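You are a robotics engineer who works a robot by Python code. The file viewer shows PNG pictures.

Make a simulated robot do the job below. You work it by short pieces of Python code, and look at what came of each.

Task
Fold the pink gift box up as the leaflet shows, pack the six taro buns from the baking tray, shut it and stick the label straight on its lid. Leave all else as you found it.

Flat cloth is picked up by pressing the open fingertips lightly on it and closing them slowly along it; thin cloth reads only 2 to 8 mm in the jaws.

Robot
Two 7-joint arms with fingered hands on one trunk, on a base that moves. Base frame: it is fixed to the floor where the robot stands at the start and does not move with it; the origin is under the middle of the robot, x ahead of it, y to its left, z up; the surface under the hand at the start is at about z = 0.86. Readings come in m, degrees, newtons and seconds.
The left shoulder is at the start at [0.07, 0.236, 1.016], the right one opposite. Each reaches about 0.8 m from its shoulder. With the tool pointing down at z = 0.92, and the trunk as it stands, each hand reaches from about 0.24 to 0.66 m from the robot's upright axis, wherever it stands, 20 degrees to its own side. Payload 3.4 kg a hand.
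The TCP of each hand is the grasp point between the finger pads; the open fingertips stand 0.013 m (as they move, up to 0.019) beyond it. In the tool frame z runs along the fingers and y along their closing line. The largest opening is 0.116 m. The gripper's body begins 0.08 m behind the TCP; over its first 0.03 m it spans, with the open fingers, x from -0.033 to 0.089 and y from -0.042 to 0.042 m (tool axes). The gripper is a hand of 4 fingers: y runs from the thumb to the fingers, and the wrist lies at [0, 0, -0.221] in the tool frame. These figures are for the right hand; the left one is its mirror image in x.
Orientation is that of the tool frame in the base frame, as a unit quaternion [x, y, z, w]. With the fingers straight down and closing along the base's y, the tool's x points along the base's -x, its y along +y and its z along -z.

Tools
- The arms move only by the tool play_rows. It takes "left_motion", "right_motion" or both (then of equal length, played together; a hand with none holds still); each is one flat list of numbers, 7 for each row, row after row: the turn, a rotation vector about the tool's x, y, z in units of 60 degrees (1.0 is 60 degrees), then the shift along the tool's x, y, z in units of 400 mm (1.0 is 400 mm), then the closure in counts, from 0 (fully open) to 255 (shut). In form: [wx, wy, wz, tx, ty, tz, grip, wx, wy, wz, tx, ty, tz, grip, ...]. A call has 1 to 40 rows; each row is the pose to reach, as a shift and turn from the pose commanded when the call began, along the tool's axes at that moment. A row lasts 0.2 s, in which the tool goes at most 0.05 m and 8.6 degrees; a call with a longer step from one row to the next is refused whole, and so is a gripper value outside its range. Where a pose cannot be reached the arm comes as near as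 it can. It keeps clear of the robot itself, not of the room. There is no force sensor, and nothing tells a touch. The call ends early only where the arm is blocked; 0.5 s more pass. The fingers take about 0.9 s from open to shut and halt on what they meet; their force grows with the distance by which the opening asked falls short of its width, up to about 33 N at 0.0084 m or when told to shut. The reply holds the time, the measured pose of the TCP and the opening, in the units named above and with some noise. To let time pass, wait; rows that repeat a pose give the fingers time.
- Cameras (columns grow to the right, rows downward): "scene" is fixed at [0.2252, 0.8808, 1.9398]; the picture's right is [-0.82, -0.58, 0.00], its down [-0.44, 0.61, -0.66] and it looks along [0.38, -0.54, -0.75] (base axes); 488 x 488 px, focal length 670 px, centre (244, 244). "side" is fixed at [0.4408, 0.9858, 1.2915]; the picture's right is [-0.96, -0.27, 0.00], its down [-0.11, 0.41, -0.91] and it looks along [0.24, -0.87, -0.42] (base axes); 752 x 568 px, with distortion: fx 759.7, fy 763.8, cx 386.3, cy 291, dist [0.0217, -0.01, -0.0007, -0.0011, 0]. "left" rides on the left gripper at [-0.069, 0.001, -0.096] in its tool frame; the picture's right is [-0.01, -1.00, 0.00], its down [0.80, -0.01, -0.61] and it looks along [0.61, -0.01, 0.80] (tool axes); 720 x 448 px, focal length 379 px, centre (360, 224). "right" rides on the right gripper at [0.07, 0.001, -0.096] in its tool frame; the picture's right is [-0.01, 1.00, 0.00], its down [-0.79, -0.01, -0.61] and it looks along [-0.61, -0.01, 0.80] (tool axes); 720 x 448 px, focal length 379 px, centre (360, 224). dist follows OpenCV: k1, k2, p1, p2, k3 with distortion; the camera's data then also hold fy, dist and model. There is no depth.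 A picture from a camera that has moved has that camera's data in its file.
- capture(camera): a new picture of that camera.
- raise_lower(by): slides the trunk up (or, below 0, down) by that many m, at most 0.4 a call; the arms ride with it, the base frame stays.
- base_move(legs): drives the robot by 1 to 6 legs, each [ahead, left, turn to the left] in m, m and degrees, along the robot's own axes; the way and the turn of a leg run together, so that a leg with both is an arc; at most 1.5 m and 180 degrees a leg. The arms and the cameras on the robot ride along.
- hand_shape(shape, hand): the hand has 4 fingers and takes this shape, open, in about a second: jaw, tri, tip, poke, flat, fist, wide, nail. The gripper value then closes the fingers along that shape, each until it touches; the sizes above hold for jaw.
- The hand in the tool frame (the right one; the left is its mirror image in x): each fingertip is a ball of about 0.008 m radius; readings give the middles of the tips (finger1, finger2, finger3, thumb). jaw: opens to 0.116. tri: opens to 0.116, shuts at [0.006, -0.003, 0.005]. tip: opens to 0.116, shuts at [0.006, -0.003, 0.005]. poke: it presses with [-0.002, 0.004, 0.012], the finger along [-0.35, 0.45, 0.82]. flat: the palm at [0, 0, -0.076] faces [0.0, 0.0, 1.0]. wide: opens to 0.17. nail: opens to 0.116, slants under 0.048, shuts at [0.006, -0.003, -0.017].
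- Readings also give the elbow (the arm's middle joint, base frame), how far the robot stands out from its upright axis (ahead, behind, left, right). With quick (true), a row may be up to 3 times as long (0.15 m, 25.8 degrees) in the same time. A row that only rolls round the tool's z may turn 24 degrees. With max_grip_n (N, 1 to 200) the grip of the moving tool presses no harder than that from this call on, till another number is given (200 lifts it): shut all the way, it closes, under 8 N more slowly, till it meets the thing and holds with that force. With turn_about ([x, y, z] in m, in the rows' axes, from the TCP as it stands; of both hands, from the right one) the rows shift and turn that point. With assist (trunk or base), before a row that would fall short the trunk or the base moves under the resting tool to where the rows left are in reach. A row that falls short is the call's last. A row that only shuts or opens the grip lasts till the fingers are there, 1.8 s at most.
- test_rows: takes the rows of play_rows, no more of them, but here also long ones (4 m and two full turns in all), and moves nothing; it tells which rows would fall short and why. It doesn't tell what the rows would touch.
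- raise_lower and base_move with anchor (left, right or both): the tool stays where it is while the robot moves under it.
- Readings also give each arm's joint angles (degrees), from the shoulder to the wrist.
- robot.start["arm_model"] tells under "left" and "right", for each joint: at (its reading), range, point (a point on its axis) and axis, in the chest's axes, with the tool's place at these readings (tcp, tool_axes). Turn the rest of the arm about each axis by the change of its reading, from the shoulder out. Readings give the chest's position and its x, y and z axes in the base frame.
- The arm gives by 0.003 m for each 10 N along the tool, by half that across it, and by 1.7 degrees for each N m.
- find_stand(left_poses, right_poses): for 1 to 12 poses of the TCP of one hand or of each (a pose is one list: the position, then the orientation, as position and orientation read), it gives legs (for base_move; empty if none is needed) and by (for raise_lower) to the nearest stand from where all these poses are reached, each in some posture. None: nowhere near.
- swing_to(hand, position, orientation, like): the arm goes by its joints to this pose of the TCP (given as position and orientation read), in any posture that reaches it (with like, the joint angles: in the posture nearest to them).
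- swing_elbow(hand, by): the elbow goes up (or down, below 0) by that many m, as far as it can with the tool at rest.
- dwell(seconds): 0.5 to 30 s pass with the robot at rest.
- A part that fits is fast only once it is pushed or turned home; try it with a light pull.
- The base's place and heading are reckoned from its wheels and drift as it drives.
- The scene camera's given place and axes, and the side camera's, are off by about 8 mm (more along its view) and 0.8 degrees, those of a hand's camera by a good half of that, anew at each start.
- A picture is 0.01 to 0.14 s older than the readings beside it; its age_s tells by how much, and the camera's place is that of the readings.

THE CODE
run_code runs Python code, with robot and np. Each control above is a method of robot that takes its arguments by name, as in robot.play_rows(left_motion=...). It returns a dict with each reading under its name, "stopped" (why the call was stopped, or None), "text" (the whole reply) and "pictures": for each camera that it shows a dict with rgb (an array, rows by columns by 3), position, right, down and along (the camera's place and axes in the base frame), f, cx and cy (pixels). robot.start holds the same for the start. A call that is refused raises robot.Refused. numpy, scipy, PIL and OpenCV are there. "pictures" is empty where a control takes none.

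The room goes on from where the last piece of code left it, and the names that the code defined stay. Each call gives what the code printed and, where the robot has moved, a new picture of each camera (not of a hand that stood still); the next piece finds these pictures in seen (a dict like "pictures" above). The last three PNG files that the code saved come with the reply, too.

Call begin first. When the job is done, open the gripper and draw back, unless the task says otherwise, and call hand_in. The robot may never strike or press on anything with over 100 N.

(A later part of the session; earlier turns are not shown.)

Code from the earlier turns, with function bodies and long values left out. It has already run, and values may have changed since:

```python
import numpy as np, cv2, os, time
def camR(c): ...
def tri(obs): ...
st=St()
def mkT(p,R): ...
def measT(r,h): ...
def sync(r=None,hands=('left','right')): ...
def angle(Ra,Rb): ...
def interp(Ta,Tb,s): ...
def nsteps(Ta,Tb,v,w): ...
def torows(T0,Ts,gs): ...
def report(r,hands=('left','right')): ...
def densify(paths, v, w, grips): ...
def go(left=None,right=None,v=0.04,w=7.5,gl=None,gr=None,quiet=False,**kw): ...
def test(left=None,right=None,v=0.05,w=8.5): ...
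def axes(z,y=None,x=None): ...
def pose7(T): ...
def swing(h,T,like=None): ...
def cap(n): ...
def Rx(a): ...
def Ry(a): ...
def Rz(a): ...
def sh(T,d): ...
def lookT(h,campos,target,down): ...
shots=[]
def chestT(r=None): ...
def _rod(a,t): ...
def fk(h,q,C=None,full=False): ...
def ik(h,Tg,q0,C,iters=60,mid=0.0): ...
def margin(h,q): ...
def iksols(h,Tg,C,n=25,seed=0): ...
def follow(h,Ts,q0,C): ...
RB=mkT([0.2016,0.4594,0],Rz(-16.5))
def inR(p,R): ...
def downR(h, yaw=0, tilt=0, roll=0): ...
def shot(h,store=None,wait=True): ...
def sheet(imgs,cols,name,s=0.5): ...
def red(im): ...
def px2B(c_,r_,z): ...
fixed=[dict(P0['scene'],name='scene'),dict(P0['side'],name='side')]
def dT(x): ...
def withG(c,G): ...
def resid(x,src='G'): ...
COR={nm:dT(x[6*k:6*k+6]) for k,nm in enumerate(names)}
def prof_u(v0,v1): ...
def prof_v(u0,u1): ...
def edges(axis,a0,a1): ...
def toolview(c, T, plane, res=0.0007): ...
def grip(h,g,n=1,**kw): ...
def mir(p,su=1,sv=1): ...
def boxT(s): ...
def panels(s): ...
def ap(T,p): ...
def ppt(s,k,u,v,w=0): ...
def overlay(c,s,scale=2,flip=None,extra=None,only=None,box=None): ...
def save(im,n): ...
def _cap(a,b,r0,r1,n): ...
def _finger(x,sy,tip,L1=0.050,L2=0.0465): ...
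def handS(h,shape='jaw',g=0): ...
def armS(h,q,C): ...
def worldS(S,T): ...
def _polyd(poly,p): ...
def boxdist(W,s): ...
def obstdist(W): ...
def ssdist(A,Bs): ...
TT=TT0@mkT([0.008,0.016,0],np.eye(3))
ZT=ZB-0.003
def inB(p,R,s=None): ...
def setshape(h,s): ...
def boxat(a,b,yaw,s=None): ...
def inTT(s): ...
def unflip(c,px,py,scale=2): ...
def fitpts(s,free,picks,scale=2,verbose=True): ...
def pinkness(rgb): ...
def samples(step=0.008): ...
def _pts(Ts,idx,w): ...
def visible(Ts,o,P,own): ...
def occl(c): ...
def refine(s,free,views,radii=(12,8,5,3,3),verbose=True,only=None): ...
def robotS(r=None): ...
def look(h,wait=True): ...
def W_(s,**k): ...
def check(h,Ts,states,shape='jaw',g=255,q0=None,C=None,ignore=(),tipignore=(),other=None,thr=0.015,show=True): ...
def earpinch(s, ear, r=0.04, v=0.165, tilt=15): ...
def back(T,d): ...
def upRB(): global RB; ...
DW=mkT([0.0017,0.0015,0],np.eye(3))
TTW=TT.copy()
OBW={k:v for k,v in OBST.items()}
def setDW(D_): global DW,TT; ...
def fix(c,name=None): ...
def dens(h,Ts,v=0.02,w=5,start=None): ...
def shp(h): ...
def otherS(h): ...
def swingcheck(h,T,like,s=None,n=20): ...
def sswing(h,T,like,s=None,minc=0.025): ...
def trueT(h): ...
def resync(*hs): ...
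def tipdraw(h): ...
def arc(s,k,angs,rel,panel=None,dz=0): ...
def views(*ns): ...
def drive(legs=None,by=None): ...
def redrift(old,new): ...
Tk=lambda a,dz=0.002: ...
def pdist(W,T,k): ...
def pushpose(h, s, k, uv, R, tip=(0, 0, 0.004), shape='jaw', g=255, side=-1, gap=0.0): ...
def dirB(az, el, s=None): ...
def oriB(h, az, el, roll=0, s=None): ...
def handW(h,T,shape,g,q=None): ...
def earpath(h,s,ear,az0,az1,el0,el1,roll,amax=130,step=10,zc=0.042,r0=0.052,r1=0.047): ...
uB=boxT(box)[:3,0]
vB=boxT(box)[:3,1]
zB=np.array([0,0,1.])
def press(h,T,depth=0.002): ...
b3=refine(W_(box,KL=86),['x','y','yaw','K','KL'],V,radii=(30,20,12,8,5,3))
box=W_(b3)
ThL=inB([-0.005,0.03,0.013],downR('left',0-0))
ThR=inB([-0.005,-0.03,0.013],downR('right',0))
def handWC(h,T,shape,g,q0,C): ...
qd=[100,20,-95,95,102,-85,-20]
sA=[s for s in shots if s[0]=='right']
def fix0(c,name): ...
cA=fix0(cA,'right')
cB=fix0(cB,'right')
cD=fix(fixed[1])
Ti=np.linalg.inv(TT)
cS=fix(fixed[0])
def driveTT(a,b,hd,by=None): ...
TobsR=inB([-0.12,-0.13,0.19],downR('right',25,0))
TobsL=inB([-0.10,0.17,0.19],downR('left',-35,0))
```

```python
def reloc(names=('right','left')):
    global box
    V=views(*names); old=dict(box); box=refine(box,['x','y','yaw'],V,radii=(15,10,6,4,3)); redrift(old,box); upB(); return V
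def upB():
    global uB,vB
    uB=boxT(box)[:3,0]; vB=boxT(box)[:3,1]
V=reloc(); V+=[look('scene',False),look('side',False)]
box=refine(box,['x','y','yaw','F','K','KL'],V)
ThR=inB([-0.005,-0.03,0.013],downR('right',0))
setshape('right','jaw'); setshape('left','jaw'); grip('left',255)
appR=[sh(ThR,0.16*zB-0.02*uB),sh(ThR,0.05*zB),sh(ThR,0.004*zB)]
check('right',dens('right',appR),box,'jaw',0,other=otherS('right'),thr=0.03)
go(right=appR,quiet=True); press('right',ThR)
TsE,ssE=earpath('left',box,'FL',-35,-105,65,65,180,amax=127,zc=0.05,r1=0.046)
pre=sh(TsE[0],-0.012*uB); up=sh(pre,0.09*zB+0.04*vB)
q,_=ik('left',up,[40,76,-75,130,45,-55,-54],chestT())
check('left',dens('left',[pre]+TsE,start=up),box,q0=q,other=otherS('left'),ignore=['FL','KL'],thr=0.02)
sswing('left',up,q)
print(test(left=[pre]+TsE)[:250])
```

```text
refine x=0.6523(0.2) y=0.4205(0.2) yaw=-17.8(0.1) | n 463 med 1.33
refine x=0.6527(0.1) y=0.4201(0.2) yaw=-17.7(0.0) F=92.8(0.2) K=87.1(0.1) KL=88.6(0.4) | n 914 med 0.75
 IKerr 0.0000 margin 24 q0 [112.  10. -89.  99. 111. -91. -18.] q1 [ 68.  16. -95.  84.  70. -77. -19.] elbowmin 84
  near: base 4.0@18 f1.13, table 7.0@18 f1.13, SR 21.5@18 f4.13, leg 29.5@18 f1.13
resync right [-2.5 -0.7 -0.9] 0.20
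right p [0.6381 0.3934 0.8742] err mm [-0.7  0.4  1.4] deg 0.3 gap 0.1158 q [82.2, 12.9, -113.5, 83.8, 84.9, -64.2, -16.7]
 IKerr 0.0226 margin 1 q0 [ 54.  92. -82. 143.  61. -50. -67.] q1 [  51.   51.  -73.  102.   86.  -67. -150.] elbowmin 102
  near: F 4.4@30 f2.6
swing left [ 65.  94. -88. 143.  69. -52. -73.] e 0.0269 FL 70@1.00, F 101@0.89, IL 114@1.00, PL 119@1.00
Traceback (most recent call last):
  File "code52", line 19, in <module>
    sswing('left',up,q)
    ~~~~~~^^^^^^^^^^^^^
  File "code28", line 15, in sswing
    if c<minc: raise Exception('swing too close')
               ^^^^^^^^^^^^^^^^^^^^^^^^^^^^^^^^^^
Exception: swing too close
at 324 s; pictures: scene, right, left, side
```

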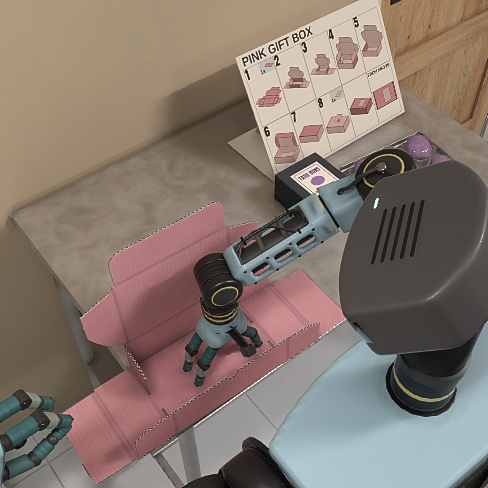

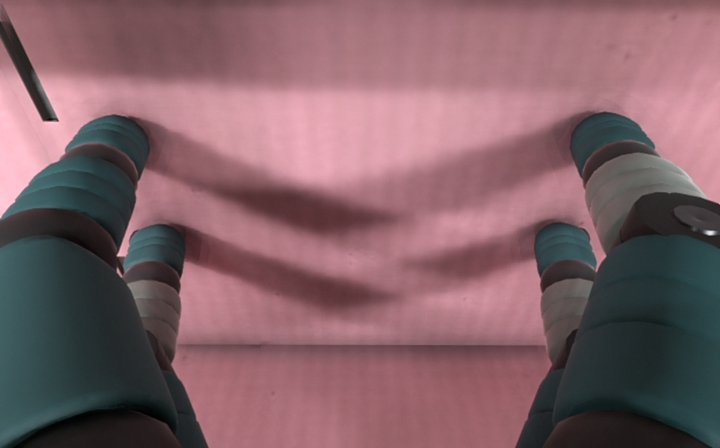

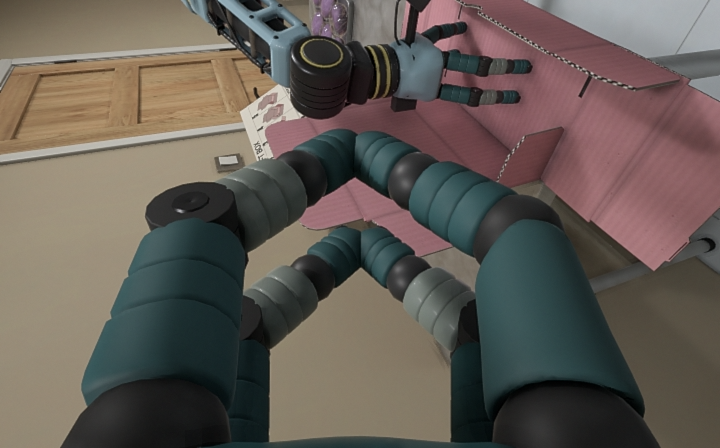

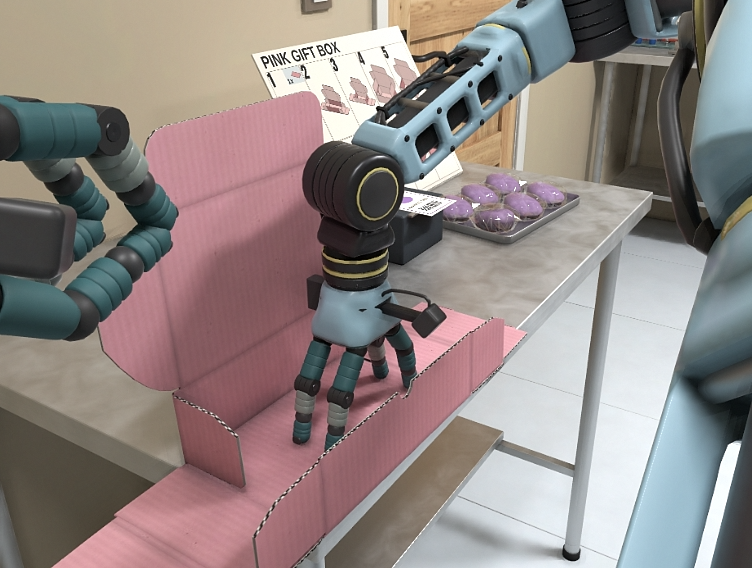

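```python
refine(box,['x','y','z','yaw','F','K','KL'],V[:2])
TsE,ssE=earpath('left',box,'FL',-42,-105,72,65,180,amax=127,zc=0.05,r1=0.046)
pre=sh(TsE[0],-0.010*uB)
up=mkT(ap(boxT(box),[-0.07,0.27,0.14]),oriB('left',-70,70,180)); w2=mkT(ap(boxT(box),[-0.11,0.25,0.07]),oriB('left',-55,72,180))
q,e=ik('left',up,[55,76,-75,125,70,-60,-90],chestT())
check('left',dens('left',[w2,pre],start=up),box,q0=q,other=otherS('left'),thr=0.03)
check('left',TsE,ssE,q0=q,other=otherS('left'),ignore=['FL'],thr=0.02)
sswing('left',up,q)
t=test(left=[w2,pre]+TsE); print(t[:250])
```

```text
refine x=0.6528(0.2) y=0.4205(0.3) z=0.8618(0.3) yaw=-17.8(0.1) F=93.7(0.3) K=87.7(0.1) KL=88.8(0.6) | n 461 med 1.13
 IKerr 0.0000 margin 6 q0 [  55.   91.  -72.  129.   90.  -59. -122.] q1 [ 34.  76. -71. 138.  47. -60. -65.] elbowmin 129
  near: FL 9.3@8 f3.10
 IKerr 0.0000 margin 8 q0 [ 45.  75. -81. 136.  49. -58. -64.] q1 [  52.   51.  -74.  102.   86.  -67. -150.] elbowmin 102
  near: F 4.4@13 f2.6, KL 6.1@11 f3.8
swing left [  58.   91.  -72.  127.   94.  -62. -127.] e 0.0001 FL 98@1.00, DL 109@0.68, IL 124@1.00, F 131@0.84
left p [0.667  0.6985 1.0013] err mm [-1.1 -0.1 -0.5] deg 0.1 gap 0.0001 q [33.8, 91.1, -48.2, 127.1, 94.0, -61.3, -126.8]
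every row is in reach
left fingertips at the last pose, as now bent (base frame): [[0.664, 0.56, 0.891], [0.648, 0.53, 0.908], [0.657, 0.525, 0.908], [0.673, 0.555, 0.893]]
at 326 s; pictures: scene, left, side
```

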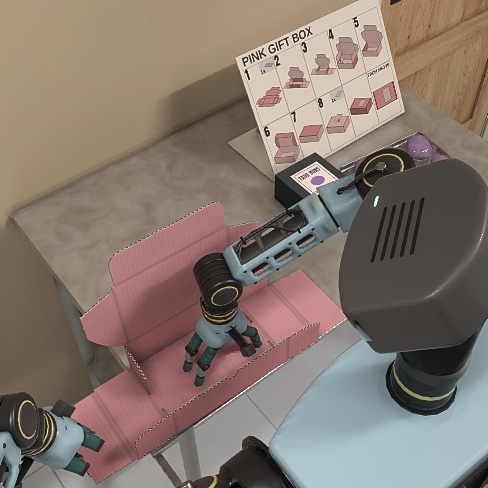

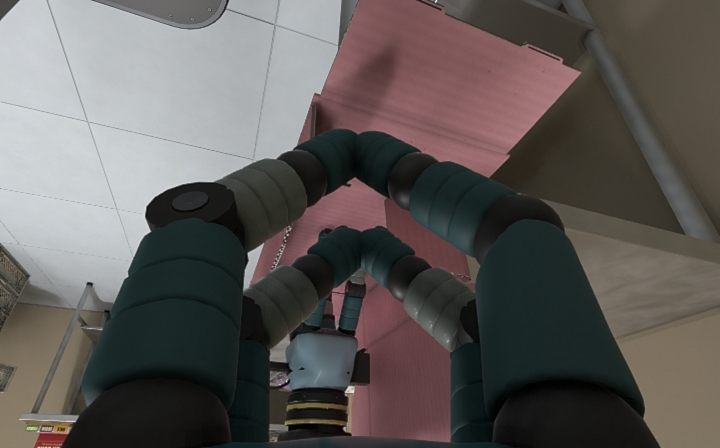

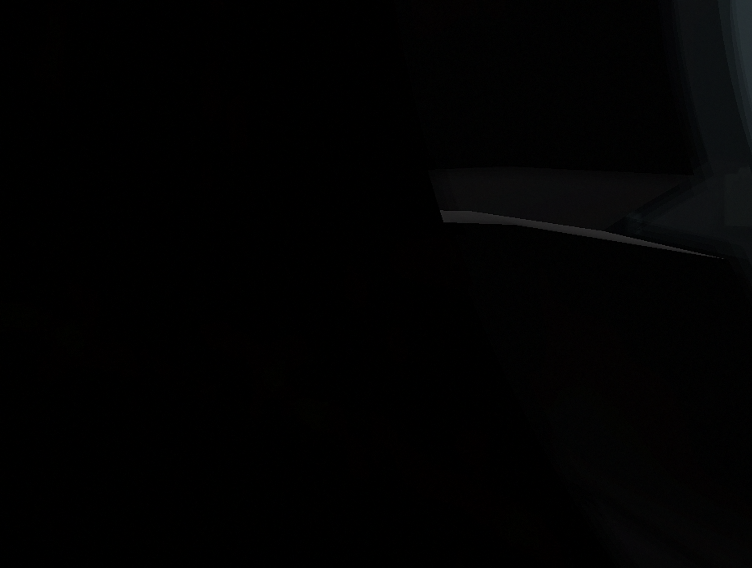

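```python
print(st.last['left_elbow'])
go(left=[w2,pre],v=0.025,quiet=True); resync('left')
r=go(left=TsE,v=0.012,w=4)
V=views('left','scene'); b2=refine(W_(box,FL=126),['x','y','yaw','F','FL'],V,radii=(15,8,5,3)); save(overlay(V[1],b2,4,box=(60,300,300,488)),'b.png')
Tb=sh(TsE[8],0.025*vB)
r=go(left=TsE[::-1][1:6]+[Tb,sh(Tb,0.06*zB+0.04*vB)],v=0.02,w=5)
setshape('left','wide')
V=views('left','scene','side'); b3=refine(W_(box,FL=86),['x','y','yaw','F','K','KL','FL'],V,radii=(30,20,12,8,5,3)); save(overlay(V[0],b3),'a.png')
```

```text
[0.472, 1.0013, 1.2756]
resync left [-0.6 -1.9  0. ] 0.25
left p [0.6641 0.5457 0.9056] err mm [1.7 2.3 1.9] deg 0.2 gap 0.0001 q [41.4, 49.1, -60.9, 102.5, 80.1, -73.2, -150.9]
refine x=0.6541(0.2) y=0.4199(0.3) yaw=-18.1(0.1) F=89.9(0.4) FL=124.4(1.3) | n 231 med 0.45
left p [0.6883 0.6441 0.9637] err mm [ 0.5  2.5 -0.8] deg 0.2 gap 0.0001 q [36.6, 72.4, -51.3, 116.2, 86.9, -68.0, -134.7]
refine x=0.6544(0.2) y=0.4202(0.3) yaw=-18.4(0.1) F=90.0(0.2) K=87.0(0.1) KL=90.7(0.8) FL=83.8(1.2) | n 347 med 0.51
at 339 s; pictures: scene, left, side, b.png, a.png
```

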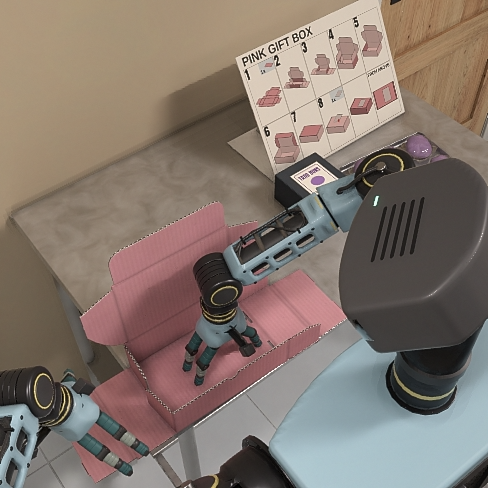

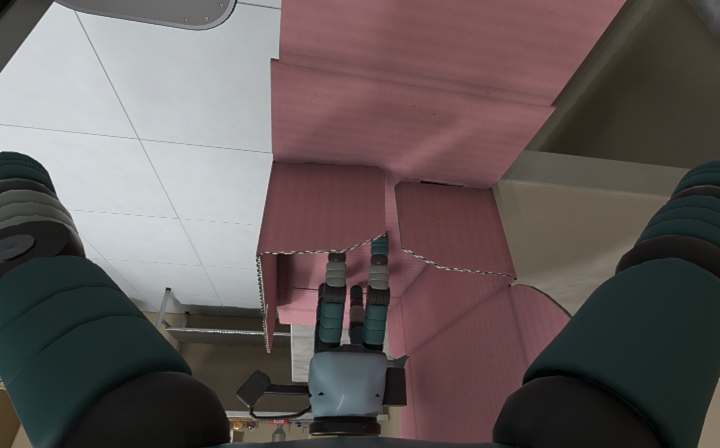

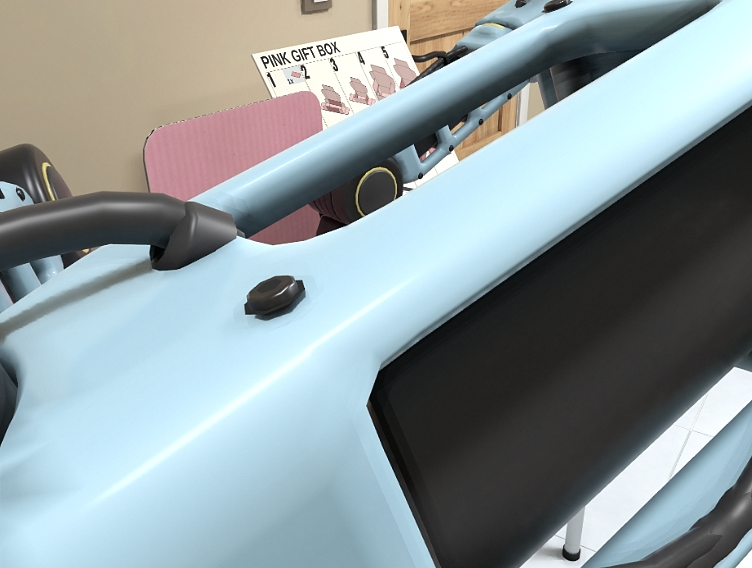

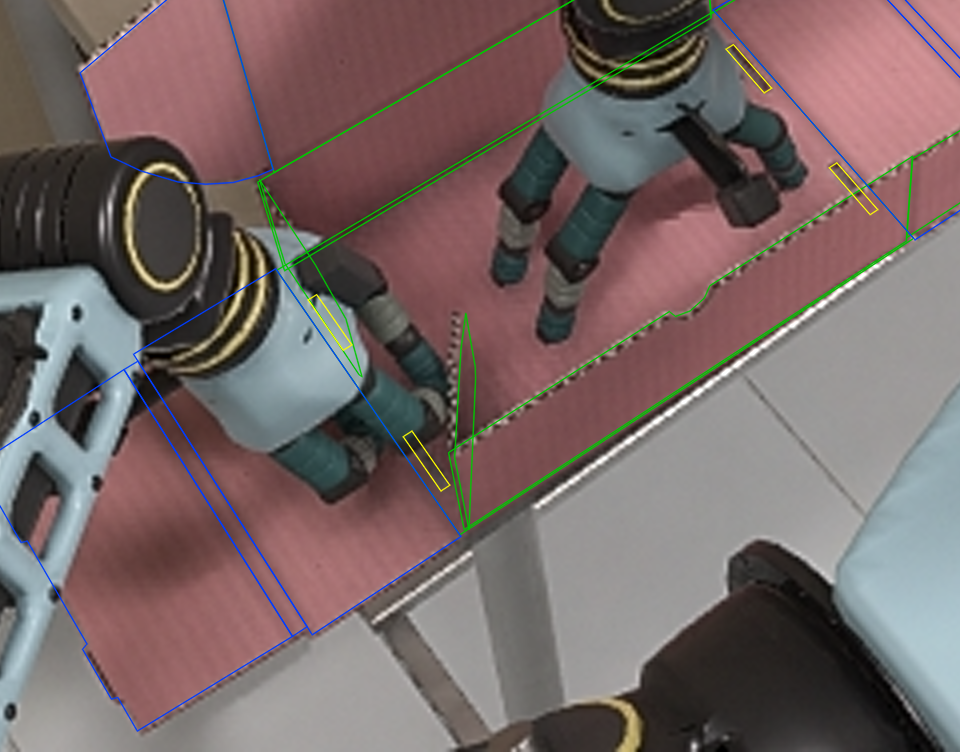

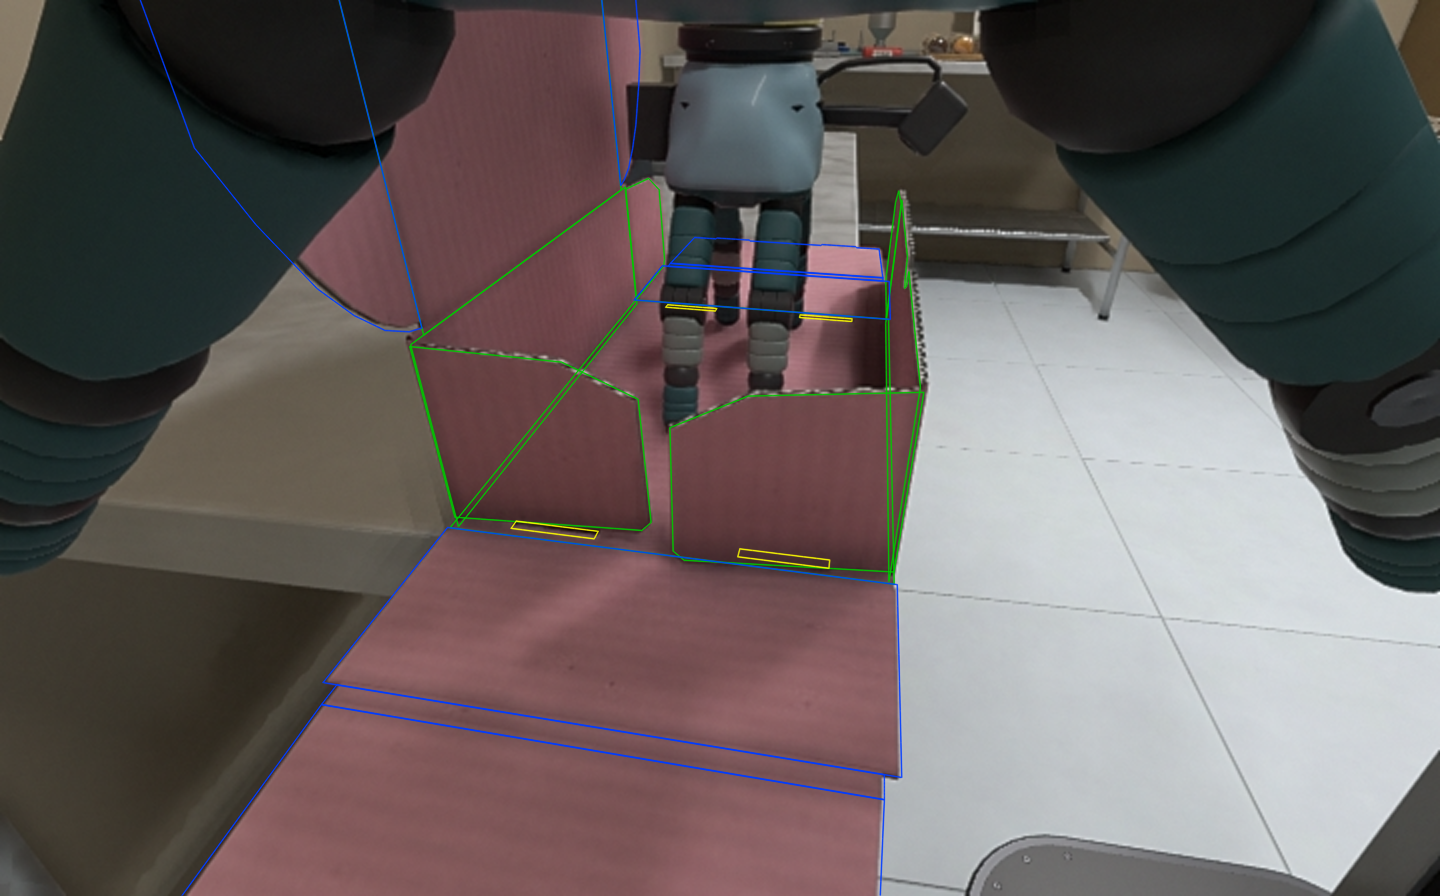

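```python
box=W_(b3,KL=89.5); upB()
go(right=[sh(st.cmd['right'],0.02*zB),sh(st.cmd['right'],0.11*zB-0.01*uB),inB([-0.03,-0.27,0.16],downR('right',40,0))],quiet=True)
grip('right',255)
setshape('left','jaw')
ThL=inB([-0.005,0.025,0.013],downR('left',0))
appL=[sh(st.cmd['left'],0.03*zB),sh(ThL,0.12*zB-0.02*uB),sh(ThL,0.05*zB),sh(ThL,0.004*zB)]
check('left',dens('left',appL),box,'jaw',0,other=otherS('left'),thr=0.03)
t=test(left=appL); print(t[:100])
go(left=appL,quiet=True); press('left',ThL)
TsE,ssE=earpath('right',box,'KR',80,98,26,24,90,amax=128,zc=0.040)
pre=sh(TsE[0],0.012*uB); up=sh(back(pre,0.07),0.06*zB-0.05*uB)
q,e=ik('right',up,[24,30,-14,73,96,-76,-81],chestT())
check('right',dens('right',[back(pre,0.045),pre],start=up),box,q0=q,other=otherS('right'),thr=0.03)
check('right',TsE,ssE,q0=q,other=otherS('right'),ignore=['KR'],thr=0.03)
sswing('right',up,q)
t=test(right=[back(pre,0.045),pre]+TsE); print(t[:250])
```

```text
IKerr 0.0000 margin 22 q0 [  39.   73.  -52.  117.   89.  -69. -134.] q1 [ 68.  21. -94.  87.  69. -77. -21.] elbowmin 87
  near: base 4.0@25 f1.13, table 7.0@25 f1.13, leg 7.0@25 f4.13, KL 20.1@25 f3.13, FL 25.3@22 f4.13, SL 26.2@25 f3.13
every row is in reach
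left fingertips at the last pose, as now bent (base frame): [[0.618, 0.389, 0.
resync left [-0.   0.8 -0.2] 0.20
left p [0.6582 0.4457 0.8755] err mm [0.7 0.2 2.7] deg 0.4 gap 0.1159 q [52.7, 19.5, -76.1, 86.9, 55.0, -87.8, -26.9]
 IKerr 0.0000 margin 33 q0 [ 23.  37. -12.  73. 102. -82. -84.] q1 [ 37.  22. -20.  43.  96. -78. -99.] elbowmin 43
  near: KR 11.3@7 f4.9, table 14.9@7 f3.6, label 15.1@7 wrist, IR 22.0@7 f4.6, SR 24.6@7 f4.8, PR 25.1@7 f4.7
 IKerr 0.0000 margin 34 q0 [ 33.  23. -19.  50.  95. -78. -96.] q1 [ 25.  26. -30.  67. 101. -81. -95.] elbowmin 50
  near: DR 8.6@7 f2.6, IR 12.4@1 f4.6, SR 13.3@13 f3.6, PR 13.8@6 f4.6, table 14.9@0 f3.6, K 17.3@8 f2.13, base 19.4@13 f3.8, label 23.5@0 wrist
swing right [ 20.  38.  -9.  78. 102. -83. -81.] e 0.0001 DR -4@0.79, LID 37@0.63, TUCK 45@0.63, KR 77@1.00
Traceback (most recent call last):
  File "code55", line 16, in <module>
    sswing('right',up,q)
    ~~~~~~^^^^^^^^^^^^^^
  File "code28", line 15, in sswing
    if c<minc: raise Exception('swing too close')
               ^^^^^^^^^^^^^^^^^^^^^^^^^^^^^^^^^^
Exception: swing too close
at 354 s; pictures: scene, right, left, side
```

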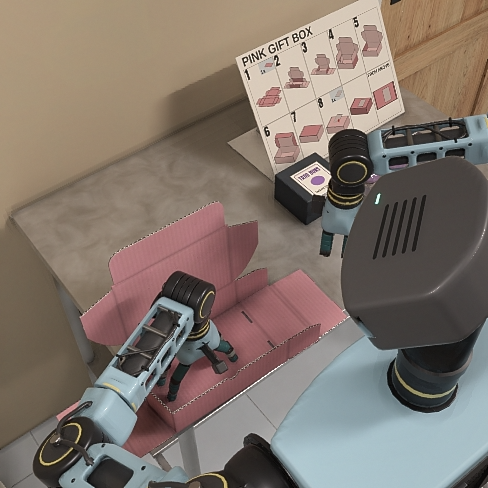

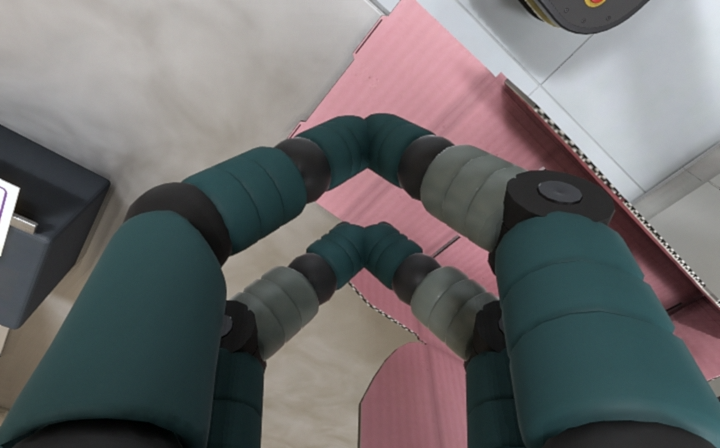

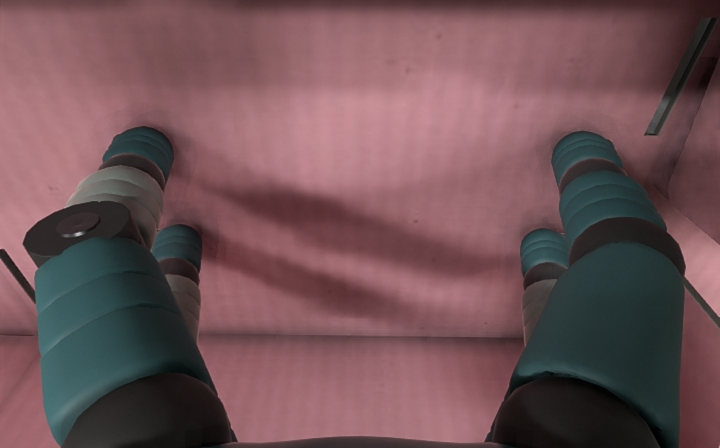

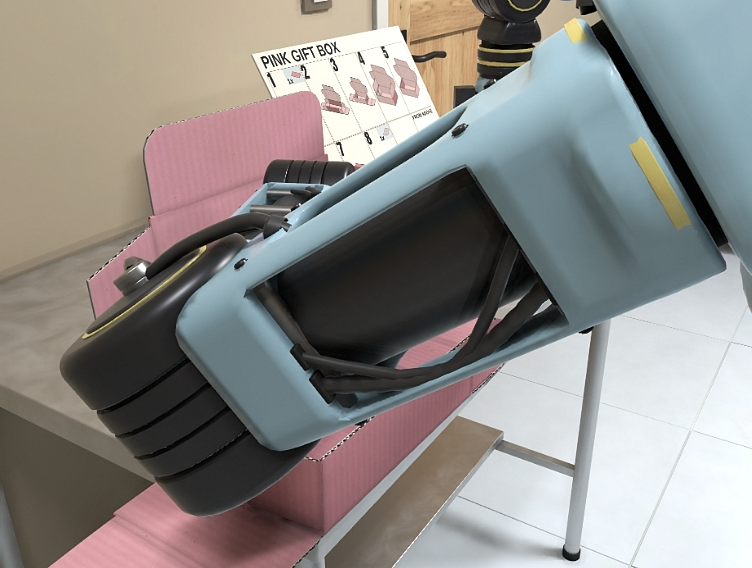

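```python
up=mkT(ap(boxT(box),[-0.06,-0.31,0.16]),pre[:3,:3]); w2=sh(pre,-0.05*vB+0.045*zB)
q,e=ik('right',up,[24,40,-24,90,96,-76,-81],chestT())
check('right',dens('right',[w2,sh(pre,-0.02*vB+0.01*zB),pre],start=up),box,q0=q,other=otherS('right'),thr=0.04)
sswing('right',up,q)
appR=[w2,sh(pre,-0.02*vB+0.01*zB),pre]
t=test(right=appR+TsE); print(t[:250])
if t.startswith('every'):
    go(right=appR,v=0.025); resync('right')
    V=views('right','scene'); b2=refine(box,['x','y','yaw','K','KR'],V); save(overlay(V[0],b2,1),'a.png')
```

```text
IKerr 0.0000 margin 32 q0 [-14.  57.  10.  99. 121. -79. -85.] q1 [ 37.  22. -21.  43.  96. -78. -99.] elbowmin 43
  near: KR 11.3@15 f4.9, table 14.9@15 f3.6, label 15.1@15 wrist, IR 22.0@15 f4.6, SR 24.6@15 f4.8, PR 25.1@15 f4.7, DR 31.6@15 f1.6, disp 34.0@11 palm
swing right [-23.  61.  15. 102. 126. -76. -88.] e 0.0001 FR 76@0.37, DR 92@0.42, F 95@0.47, LID 119@0.32
right p [0.499  0.1448 1.0212] err mm [-0.8 -0.1 -0.6] deg 0.4 gap 0.0 q [-21.3, 58.9, 15.7, 101.3, 124.1, -78.4, -86.8]
every row is in reach
right fingertips at the last pose, as now bent (base frame): [[0.622, 0.324, 0.908], [0.659, 0.316, 0.908], [0.659, 0.313, 0.9], [0.621, 0.319, 0.9]]
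right p [0.7163 0.2107 0.901 ] err mm [-0.6 -0.3 -0.3] deg 0.1 gap 0.0 q [37.7, 24.5, -26.1, 44.0, 101.6, -76.0, -98.8]
resync right [ 1.2  0.3 -0.1] 0.14
refine x=0.6532(0.3) y=0.4199(0.3) yaw=-18.0(0.1) K=86.7(0.1) KR=0.5(0.2) | n 227 med 0.32
at 362 s; pictures: scene, right, side, a.png
```

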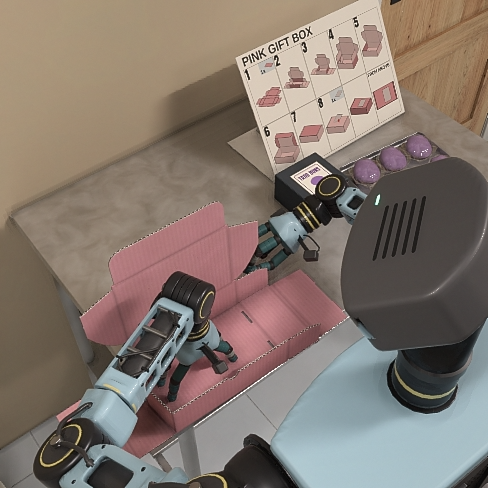

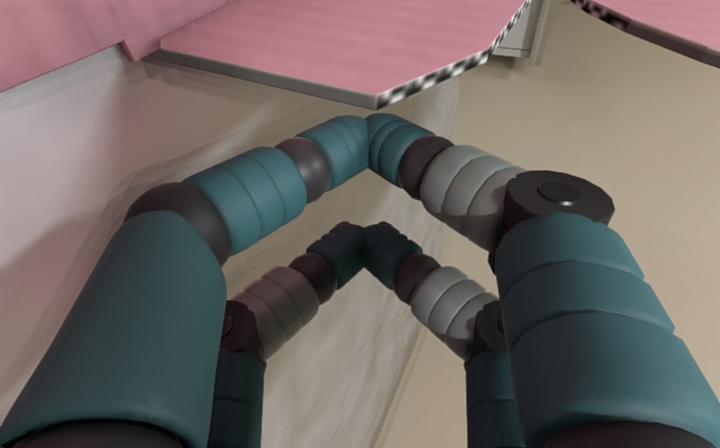

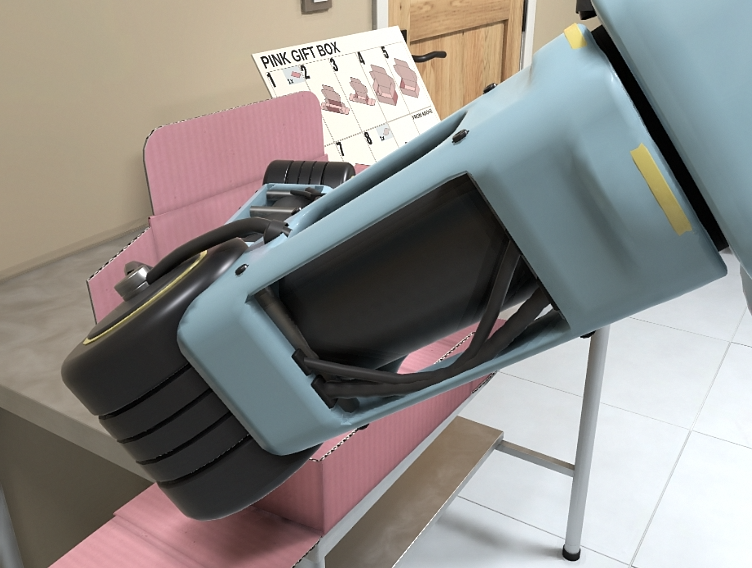

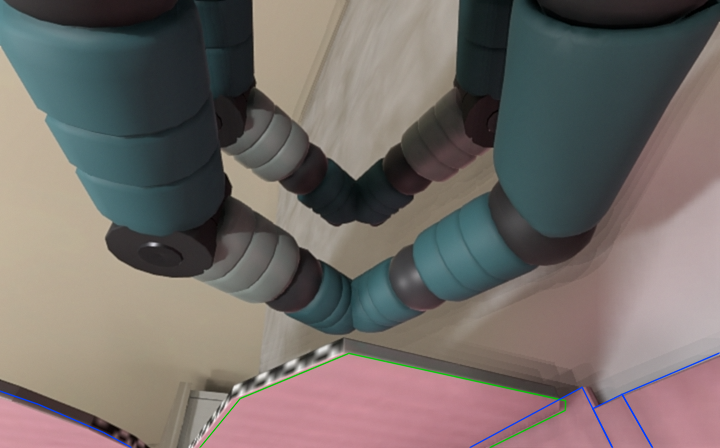

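```python
r=go(right=TsE,v=0.012,w=4)
V=views('right','scene'); b2=refine(W_(box,KR=126),['x','y','yaw','K','KR'],V,radii=(15,8,5,3))
Tb=sh(TsE[8],-0.025*vB)
r=go(right=TsE[::-1][1:6]+[Tb,sh(Tb,-0.04*vB+0.04*zB-0.04*uB)],v=0.02,w=5)
V=views('right','scene'); b3=refine(W_(box,KR=87),['x','y','yaw','K','KR'],V,radii=(20,12,8,5,3)); save(overlay(V[1],b3,4,box=(90,220,360,470)),'a.png')
box=b3; upB()
TsE,ssE=earpath('right',box,'FR',42,105,72,65,180,amax=130,zc=0.05,r1=0.046)
pre=sh(TsE[0],-0.010*uB)
up=mkT(ap(boxT(box),[-0.07,-0.27,0.14]),oriB('right',70,70,180)); w2=mkT(ap(boxT(box),[-0.11,-0.25,0.07]),oriB('right',55,72,180))
q,e=ik('right',up,[45,85,-62,125,90,-60,-120],chestT())
check('right',dens('right',[w2,pre],start=up),box,q0=q,other=otherS('right'),thr=0.03)
check('right',TsE,ssE,q0=q,other=otherS('right'),ignore=['FR'],thr=0.02)
check('right',dens('right',[up]),box,other=otherS('right'),thr=0.03)
print(test(right=[up,w2,pre]+TsE)[:250])
```

```text
right p [0.6376 0.3129 0.9036] err mm [-1.8 -0.8 -0.6] deg 0.4 gap 0.0 q [25.2, 27.9, -30.9, 68.4, 103.1, -79.4, -95.1]
refine x=0.6526(0.3) y=0.4210(0.4) yaw=-18.6(0.1) K=85.0(0.1) KR=126.0(20.0) | n 219 med 0.28
right p [0.5915 0.2198 0.9459] err mm [-1.   0.5  1.5] deg 0.2 gap 0.0 q [15.4, 43.6, -20.6, 80.5, 111.8, -80.7, -92.4]
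refine x=0.6527(0.3) y=0.4207(0.3) yaw=-18.5(0.1) K=83.2(0.1) KR=93.2(1.3) | n 270 med 0.33
 IKerr 0.0000 margin 6 q0 [  45.   87.  -62.  131.   85.  -61. -114.] q1 [ 30.  68. -68. 138.  42. -67. -61.] elbowmin 131
  near: FR 9.2@8 f3.10
 IKerr 0.0000 margin 8 q0 [ 35.  68. -72. 136.  44. -66. -61.] q1 [  53.   47.  -76.  102.   84.  -67. -146.] elbowmin 102
  near: F 5.8@13 f2.6, KR 9.7@12 f3.7
 IKerr 0.0000 margin 15 q0 [ 17.  44. -21.  82. 109. -82. -94.] q1 [  21.   84.  -34.  129.   87.  -66. -119.] elbowmin 82
  near: 
every row is in reach
right fingertips at the last pose, as now bent (base frame): [[0.578, 0.304, 0.894], [0.58, 0.338, 0.911], [0.589, 0.337, 0.911], [0.586, 0.302, 0.896]]
at 371 s; pictures: scene, right, side, a.png
```

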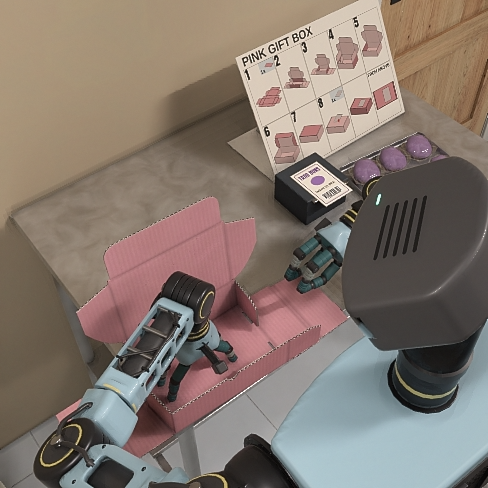

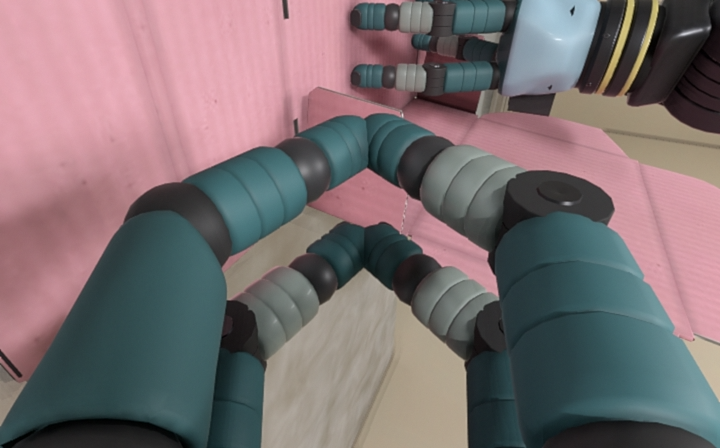

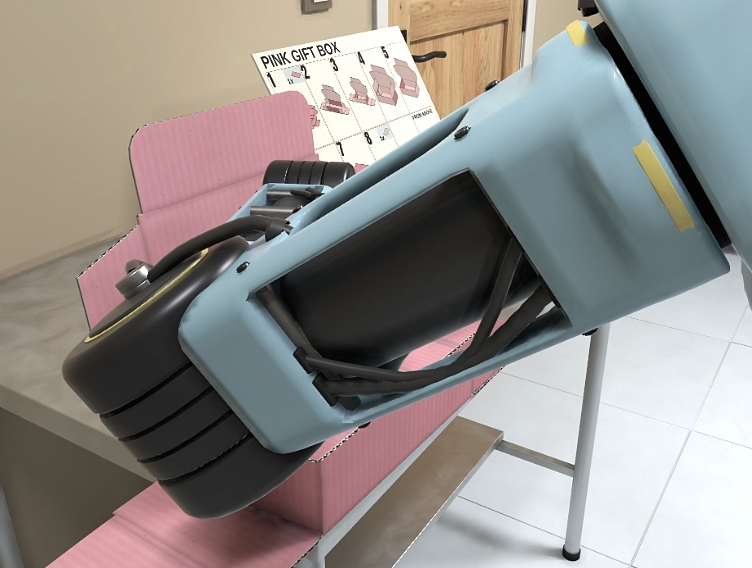

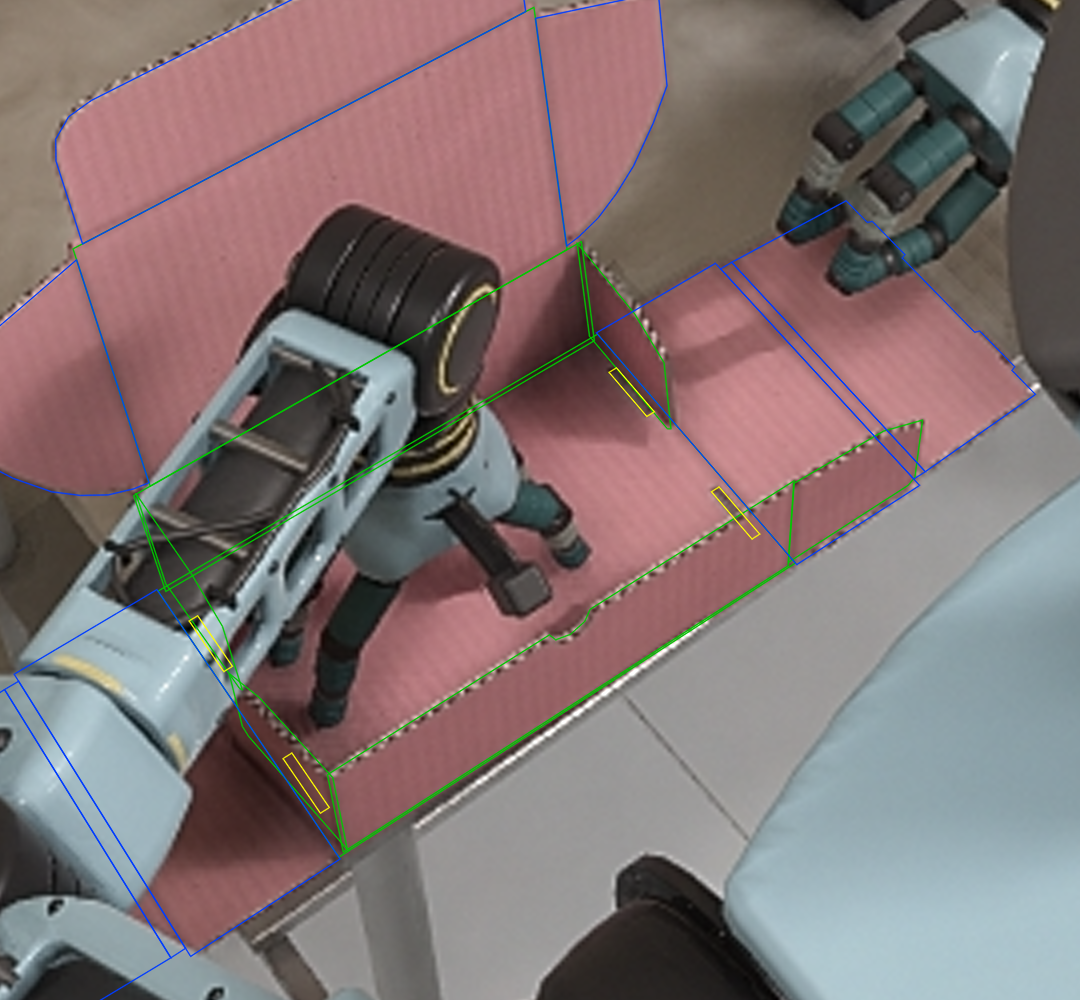

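```python
go(right=[up,w2,pre],v=0.025,quiet=True); resync('right')
TsE,ssE=earpath('right',box,'FR',42,105,72,65,180,amax=129,zc=0.05,r1=0.046)
r=go(right=TsE,v=0.012,w=4)
Tb=sh(TsE[8],-0.025*vB)
r=go(right=TsE[::-1][1:6]+[Tb,sh(Tb,0.07*zB-0.04*vB)],v=0.02,w=5)
setshape('right','wide')
V=views('right','scene'); b3=refine(W_(box,FR=86),['x','y','yaw','F','K','KR','FR'],V,radii=(20,12,8,5,3)); save(overlay(V[0],b3),'a.png')
```

```text
resync right [-0.4  1.5  3.1] 0.24
right p [0.5846 0.3168 0.9039] err mm [-0.8 -1.2 -2. ] deg 0.2 gap 0.0 q [30.0, 38.7, -46.3, 102.7, 69.2, -83.2, -150.3]
right p [0.5463 0.2214 0.9742] err mm [-1.4 -0.7 -2.6] deg 0.3 gap 0.0 q [19.4, 59.9, -29.0, 119.5, 76.2, -80.7, -130.3]
refine x=0.6524(0.3) y=0.4214(0.3) yaw=-18.7(0.1) F=89.8(0.2) K=82.8(0.1) KR=93.5(0.7) FR=84.0(1.0) | n 326 med 0.53
at 385 s; pictures: scene, right, side, a.png
```

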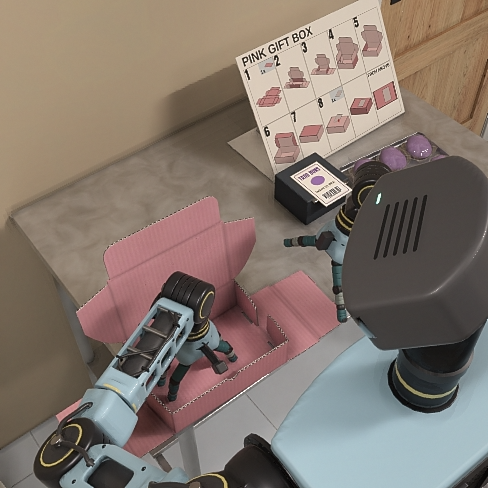

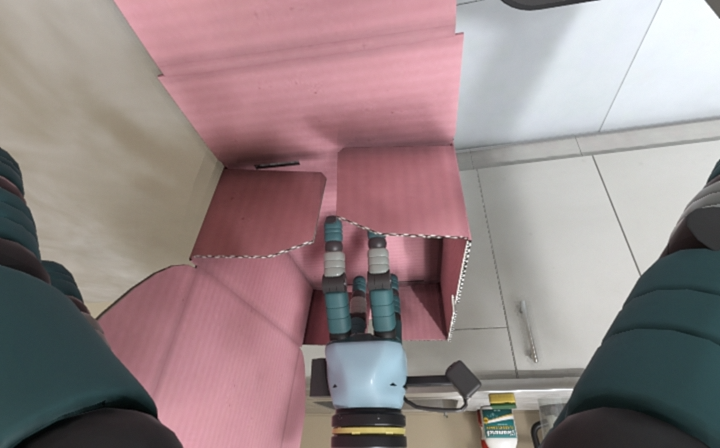

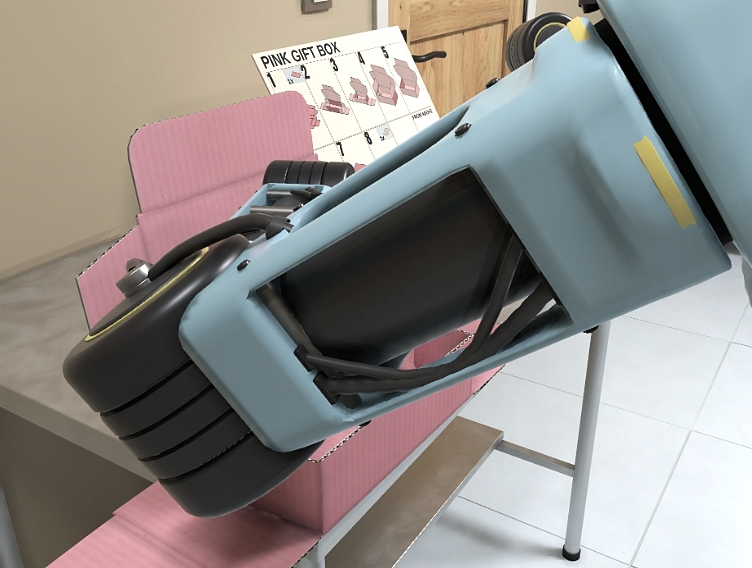

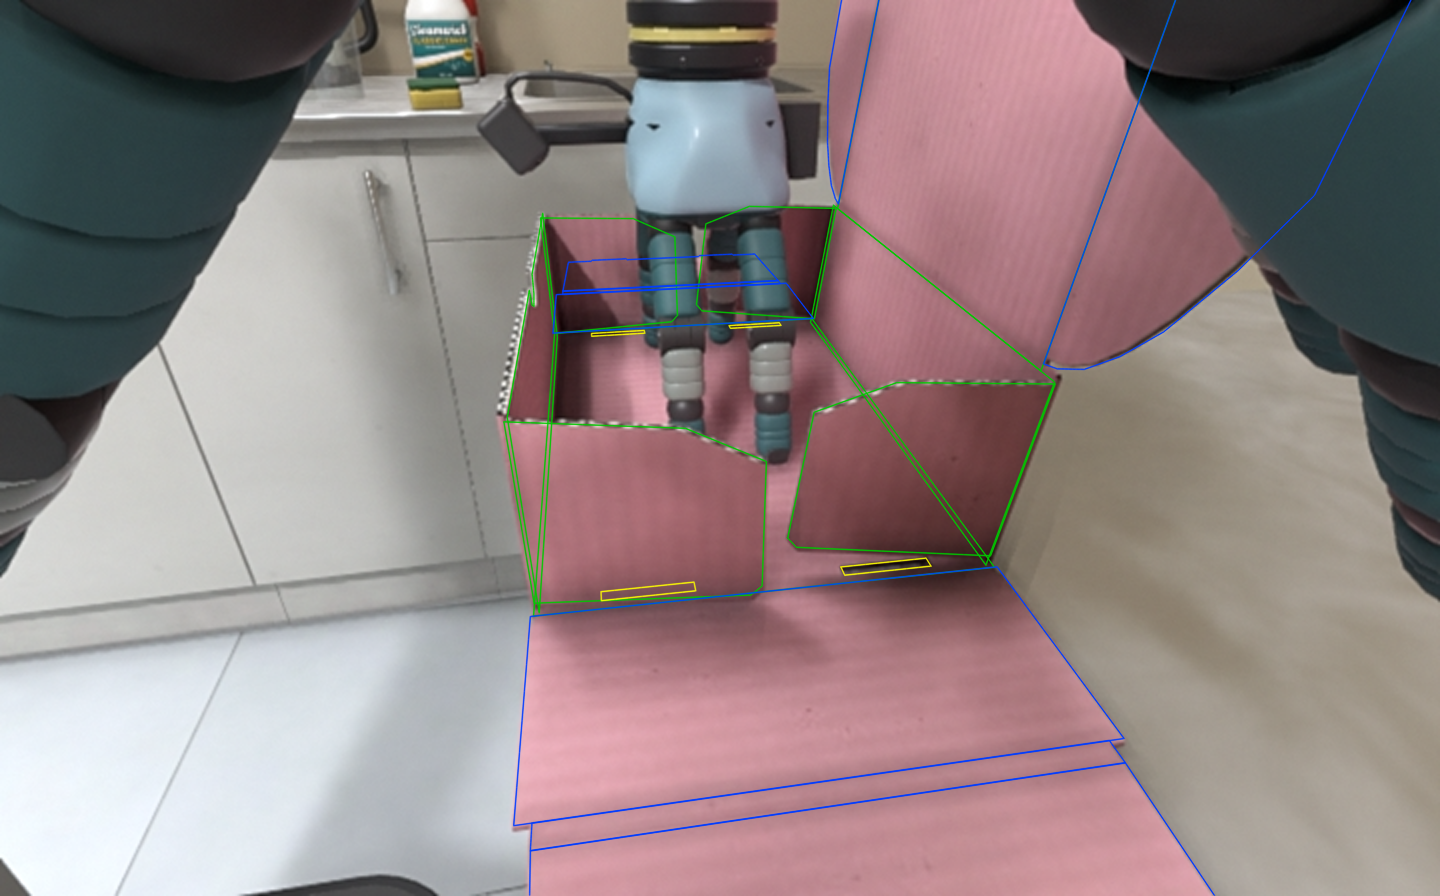

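```python
box=b3; upB(); print(inTT(box),box)
Ti=np.linalg.inv(TT)
for k,u,v in (('SR',-0.0803,-0.15),('SR',-0.0803,-0.19),('IR',-0.0755,-0.215),('IR',-0.074,-0.255)): print(k,np.round(ap(Ti,ppt(box,k,u,v)),4))
edge=[ap(TT,[[0,-b,ZT] for b in np.linspace(0,0.7,15)]),ap(TT,[[a,0,ZT] for a in np.linspace(0,0.6,15)])]
Tv=inB([-0.11,-0.30,0.13],oriB('right',75,80,180)@np.eye(3)); Tv=mkT(ap(boxT(box),[-0.06,-0.36,0.14]),oriB('right',90,85,180))
check('right',dens('right',[Tv]),box,'wide',0,thr=0.04); go(right=Tv,quiet=True)
c=look('right'); save(overlay(c,box,extra=edge),'a.png')
```

```text
[ 0.065 -0.12 ] {'x': np.float64(0.6523849594658035), 'y': np.float64(0.42141959389392486), 'yaw': np.float64(-18.667862118094146), 'F': np.float64(89.75060886555973), 'z': np.float64(0.8618010591354404), 'pitch': 0, 'roll': 0, 'FL': np.float64(83.81223882254334), 'FR': np.float64(83.95089331566095), 'K': np.float64(82.76424389816546), 'SL': np.float64(-0.7567117166667234), 'LID': 0, 'KL': 89.5, 'KR': np.float64(93.50957816931736)}
SR [-0.0226 -0.2658  0.8618]
SR [-0.0246 -0.3058  0.8618]
IR [-0.021  -0.331   0.8618]
IR [-0.0215 -0.371   0.8618]
 IKerr 0.0000 margin 24 q0 [  25.   64.  -34.  119.   79.  -80. -131.] q1 [  39.   84.  -48.  119.   86.  -82. -146.] elbowmin 119
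  near:
at 387 s; pictures: scene, right, side, a.png
```

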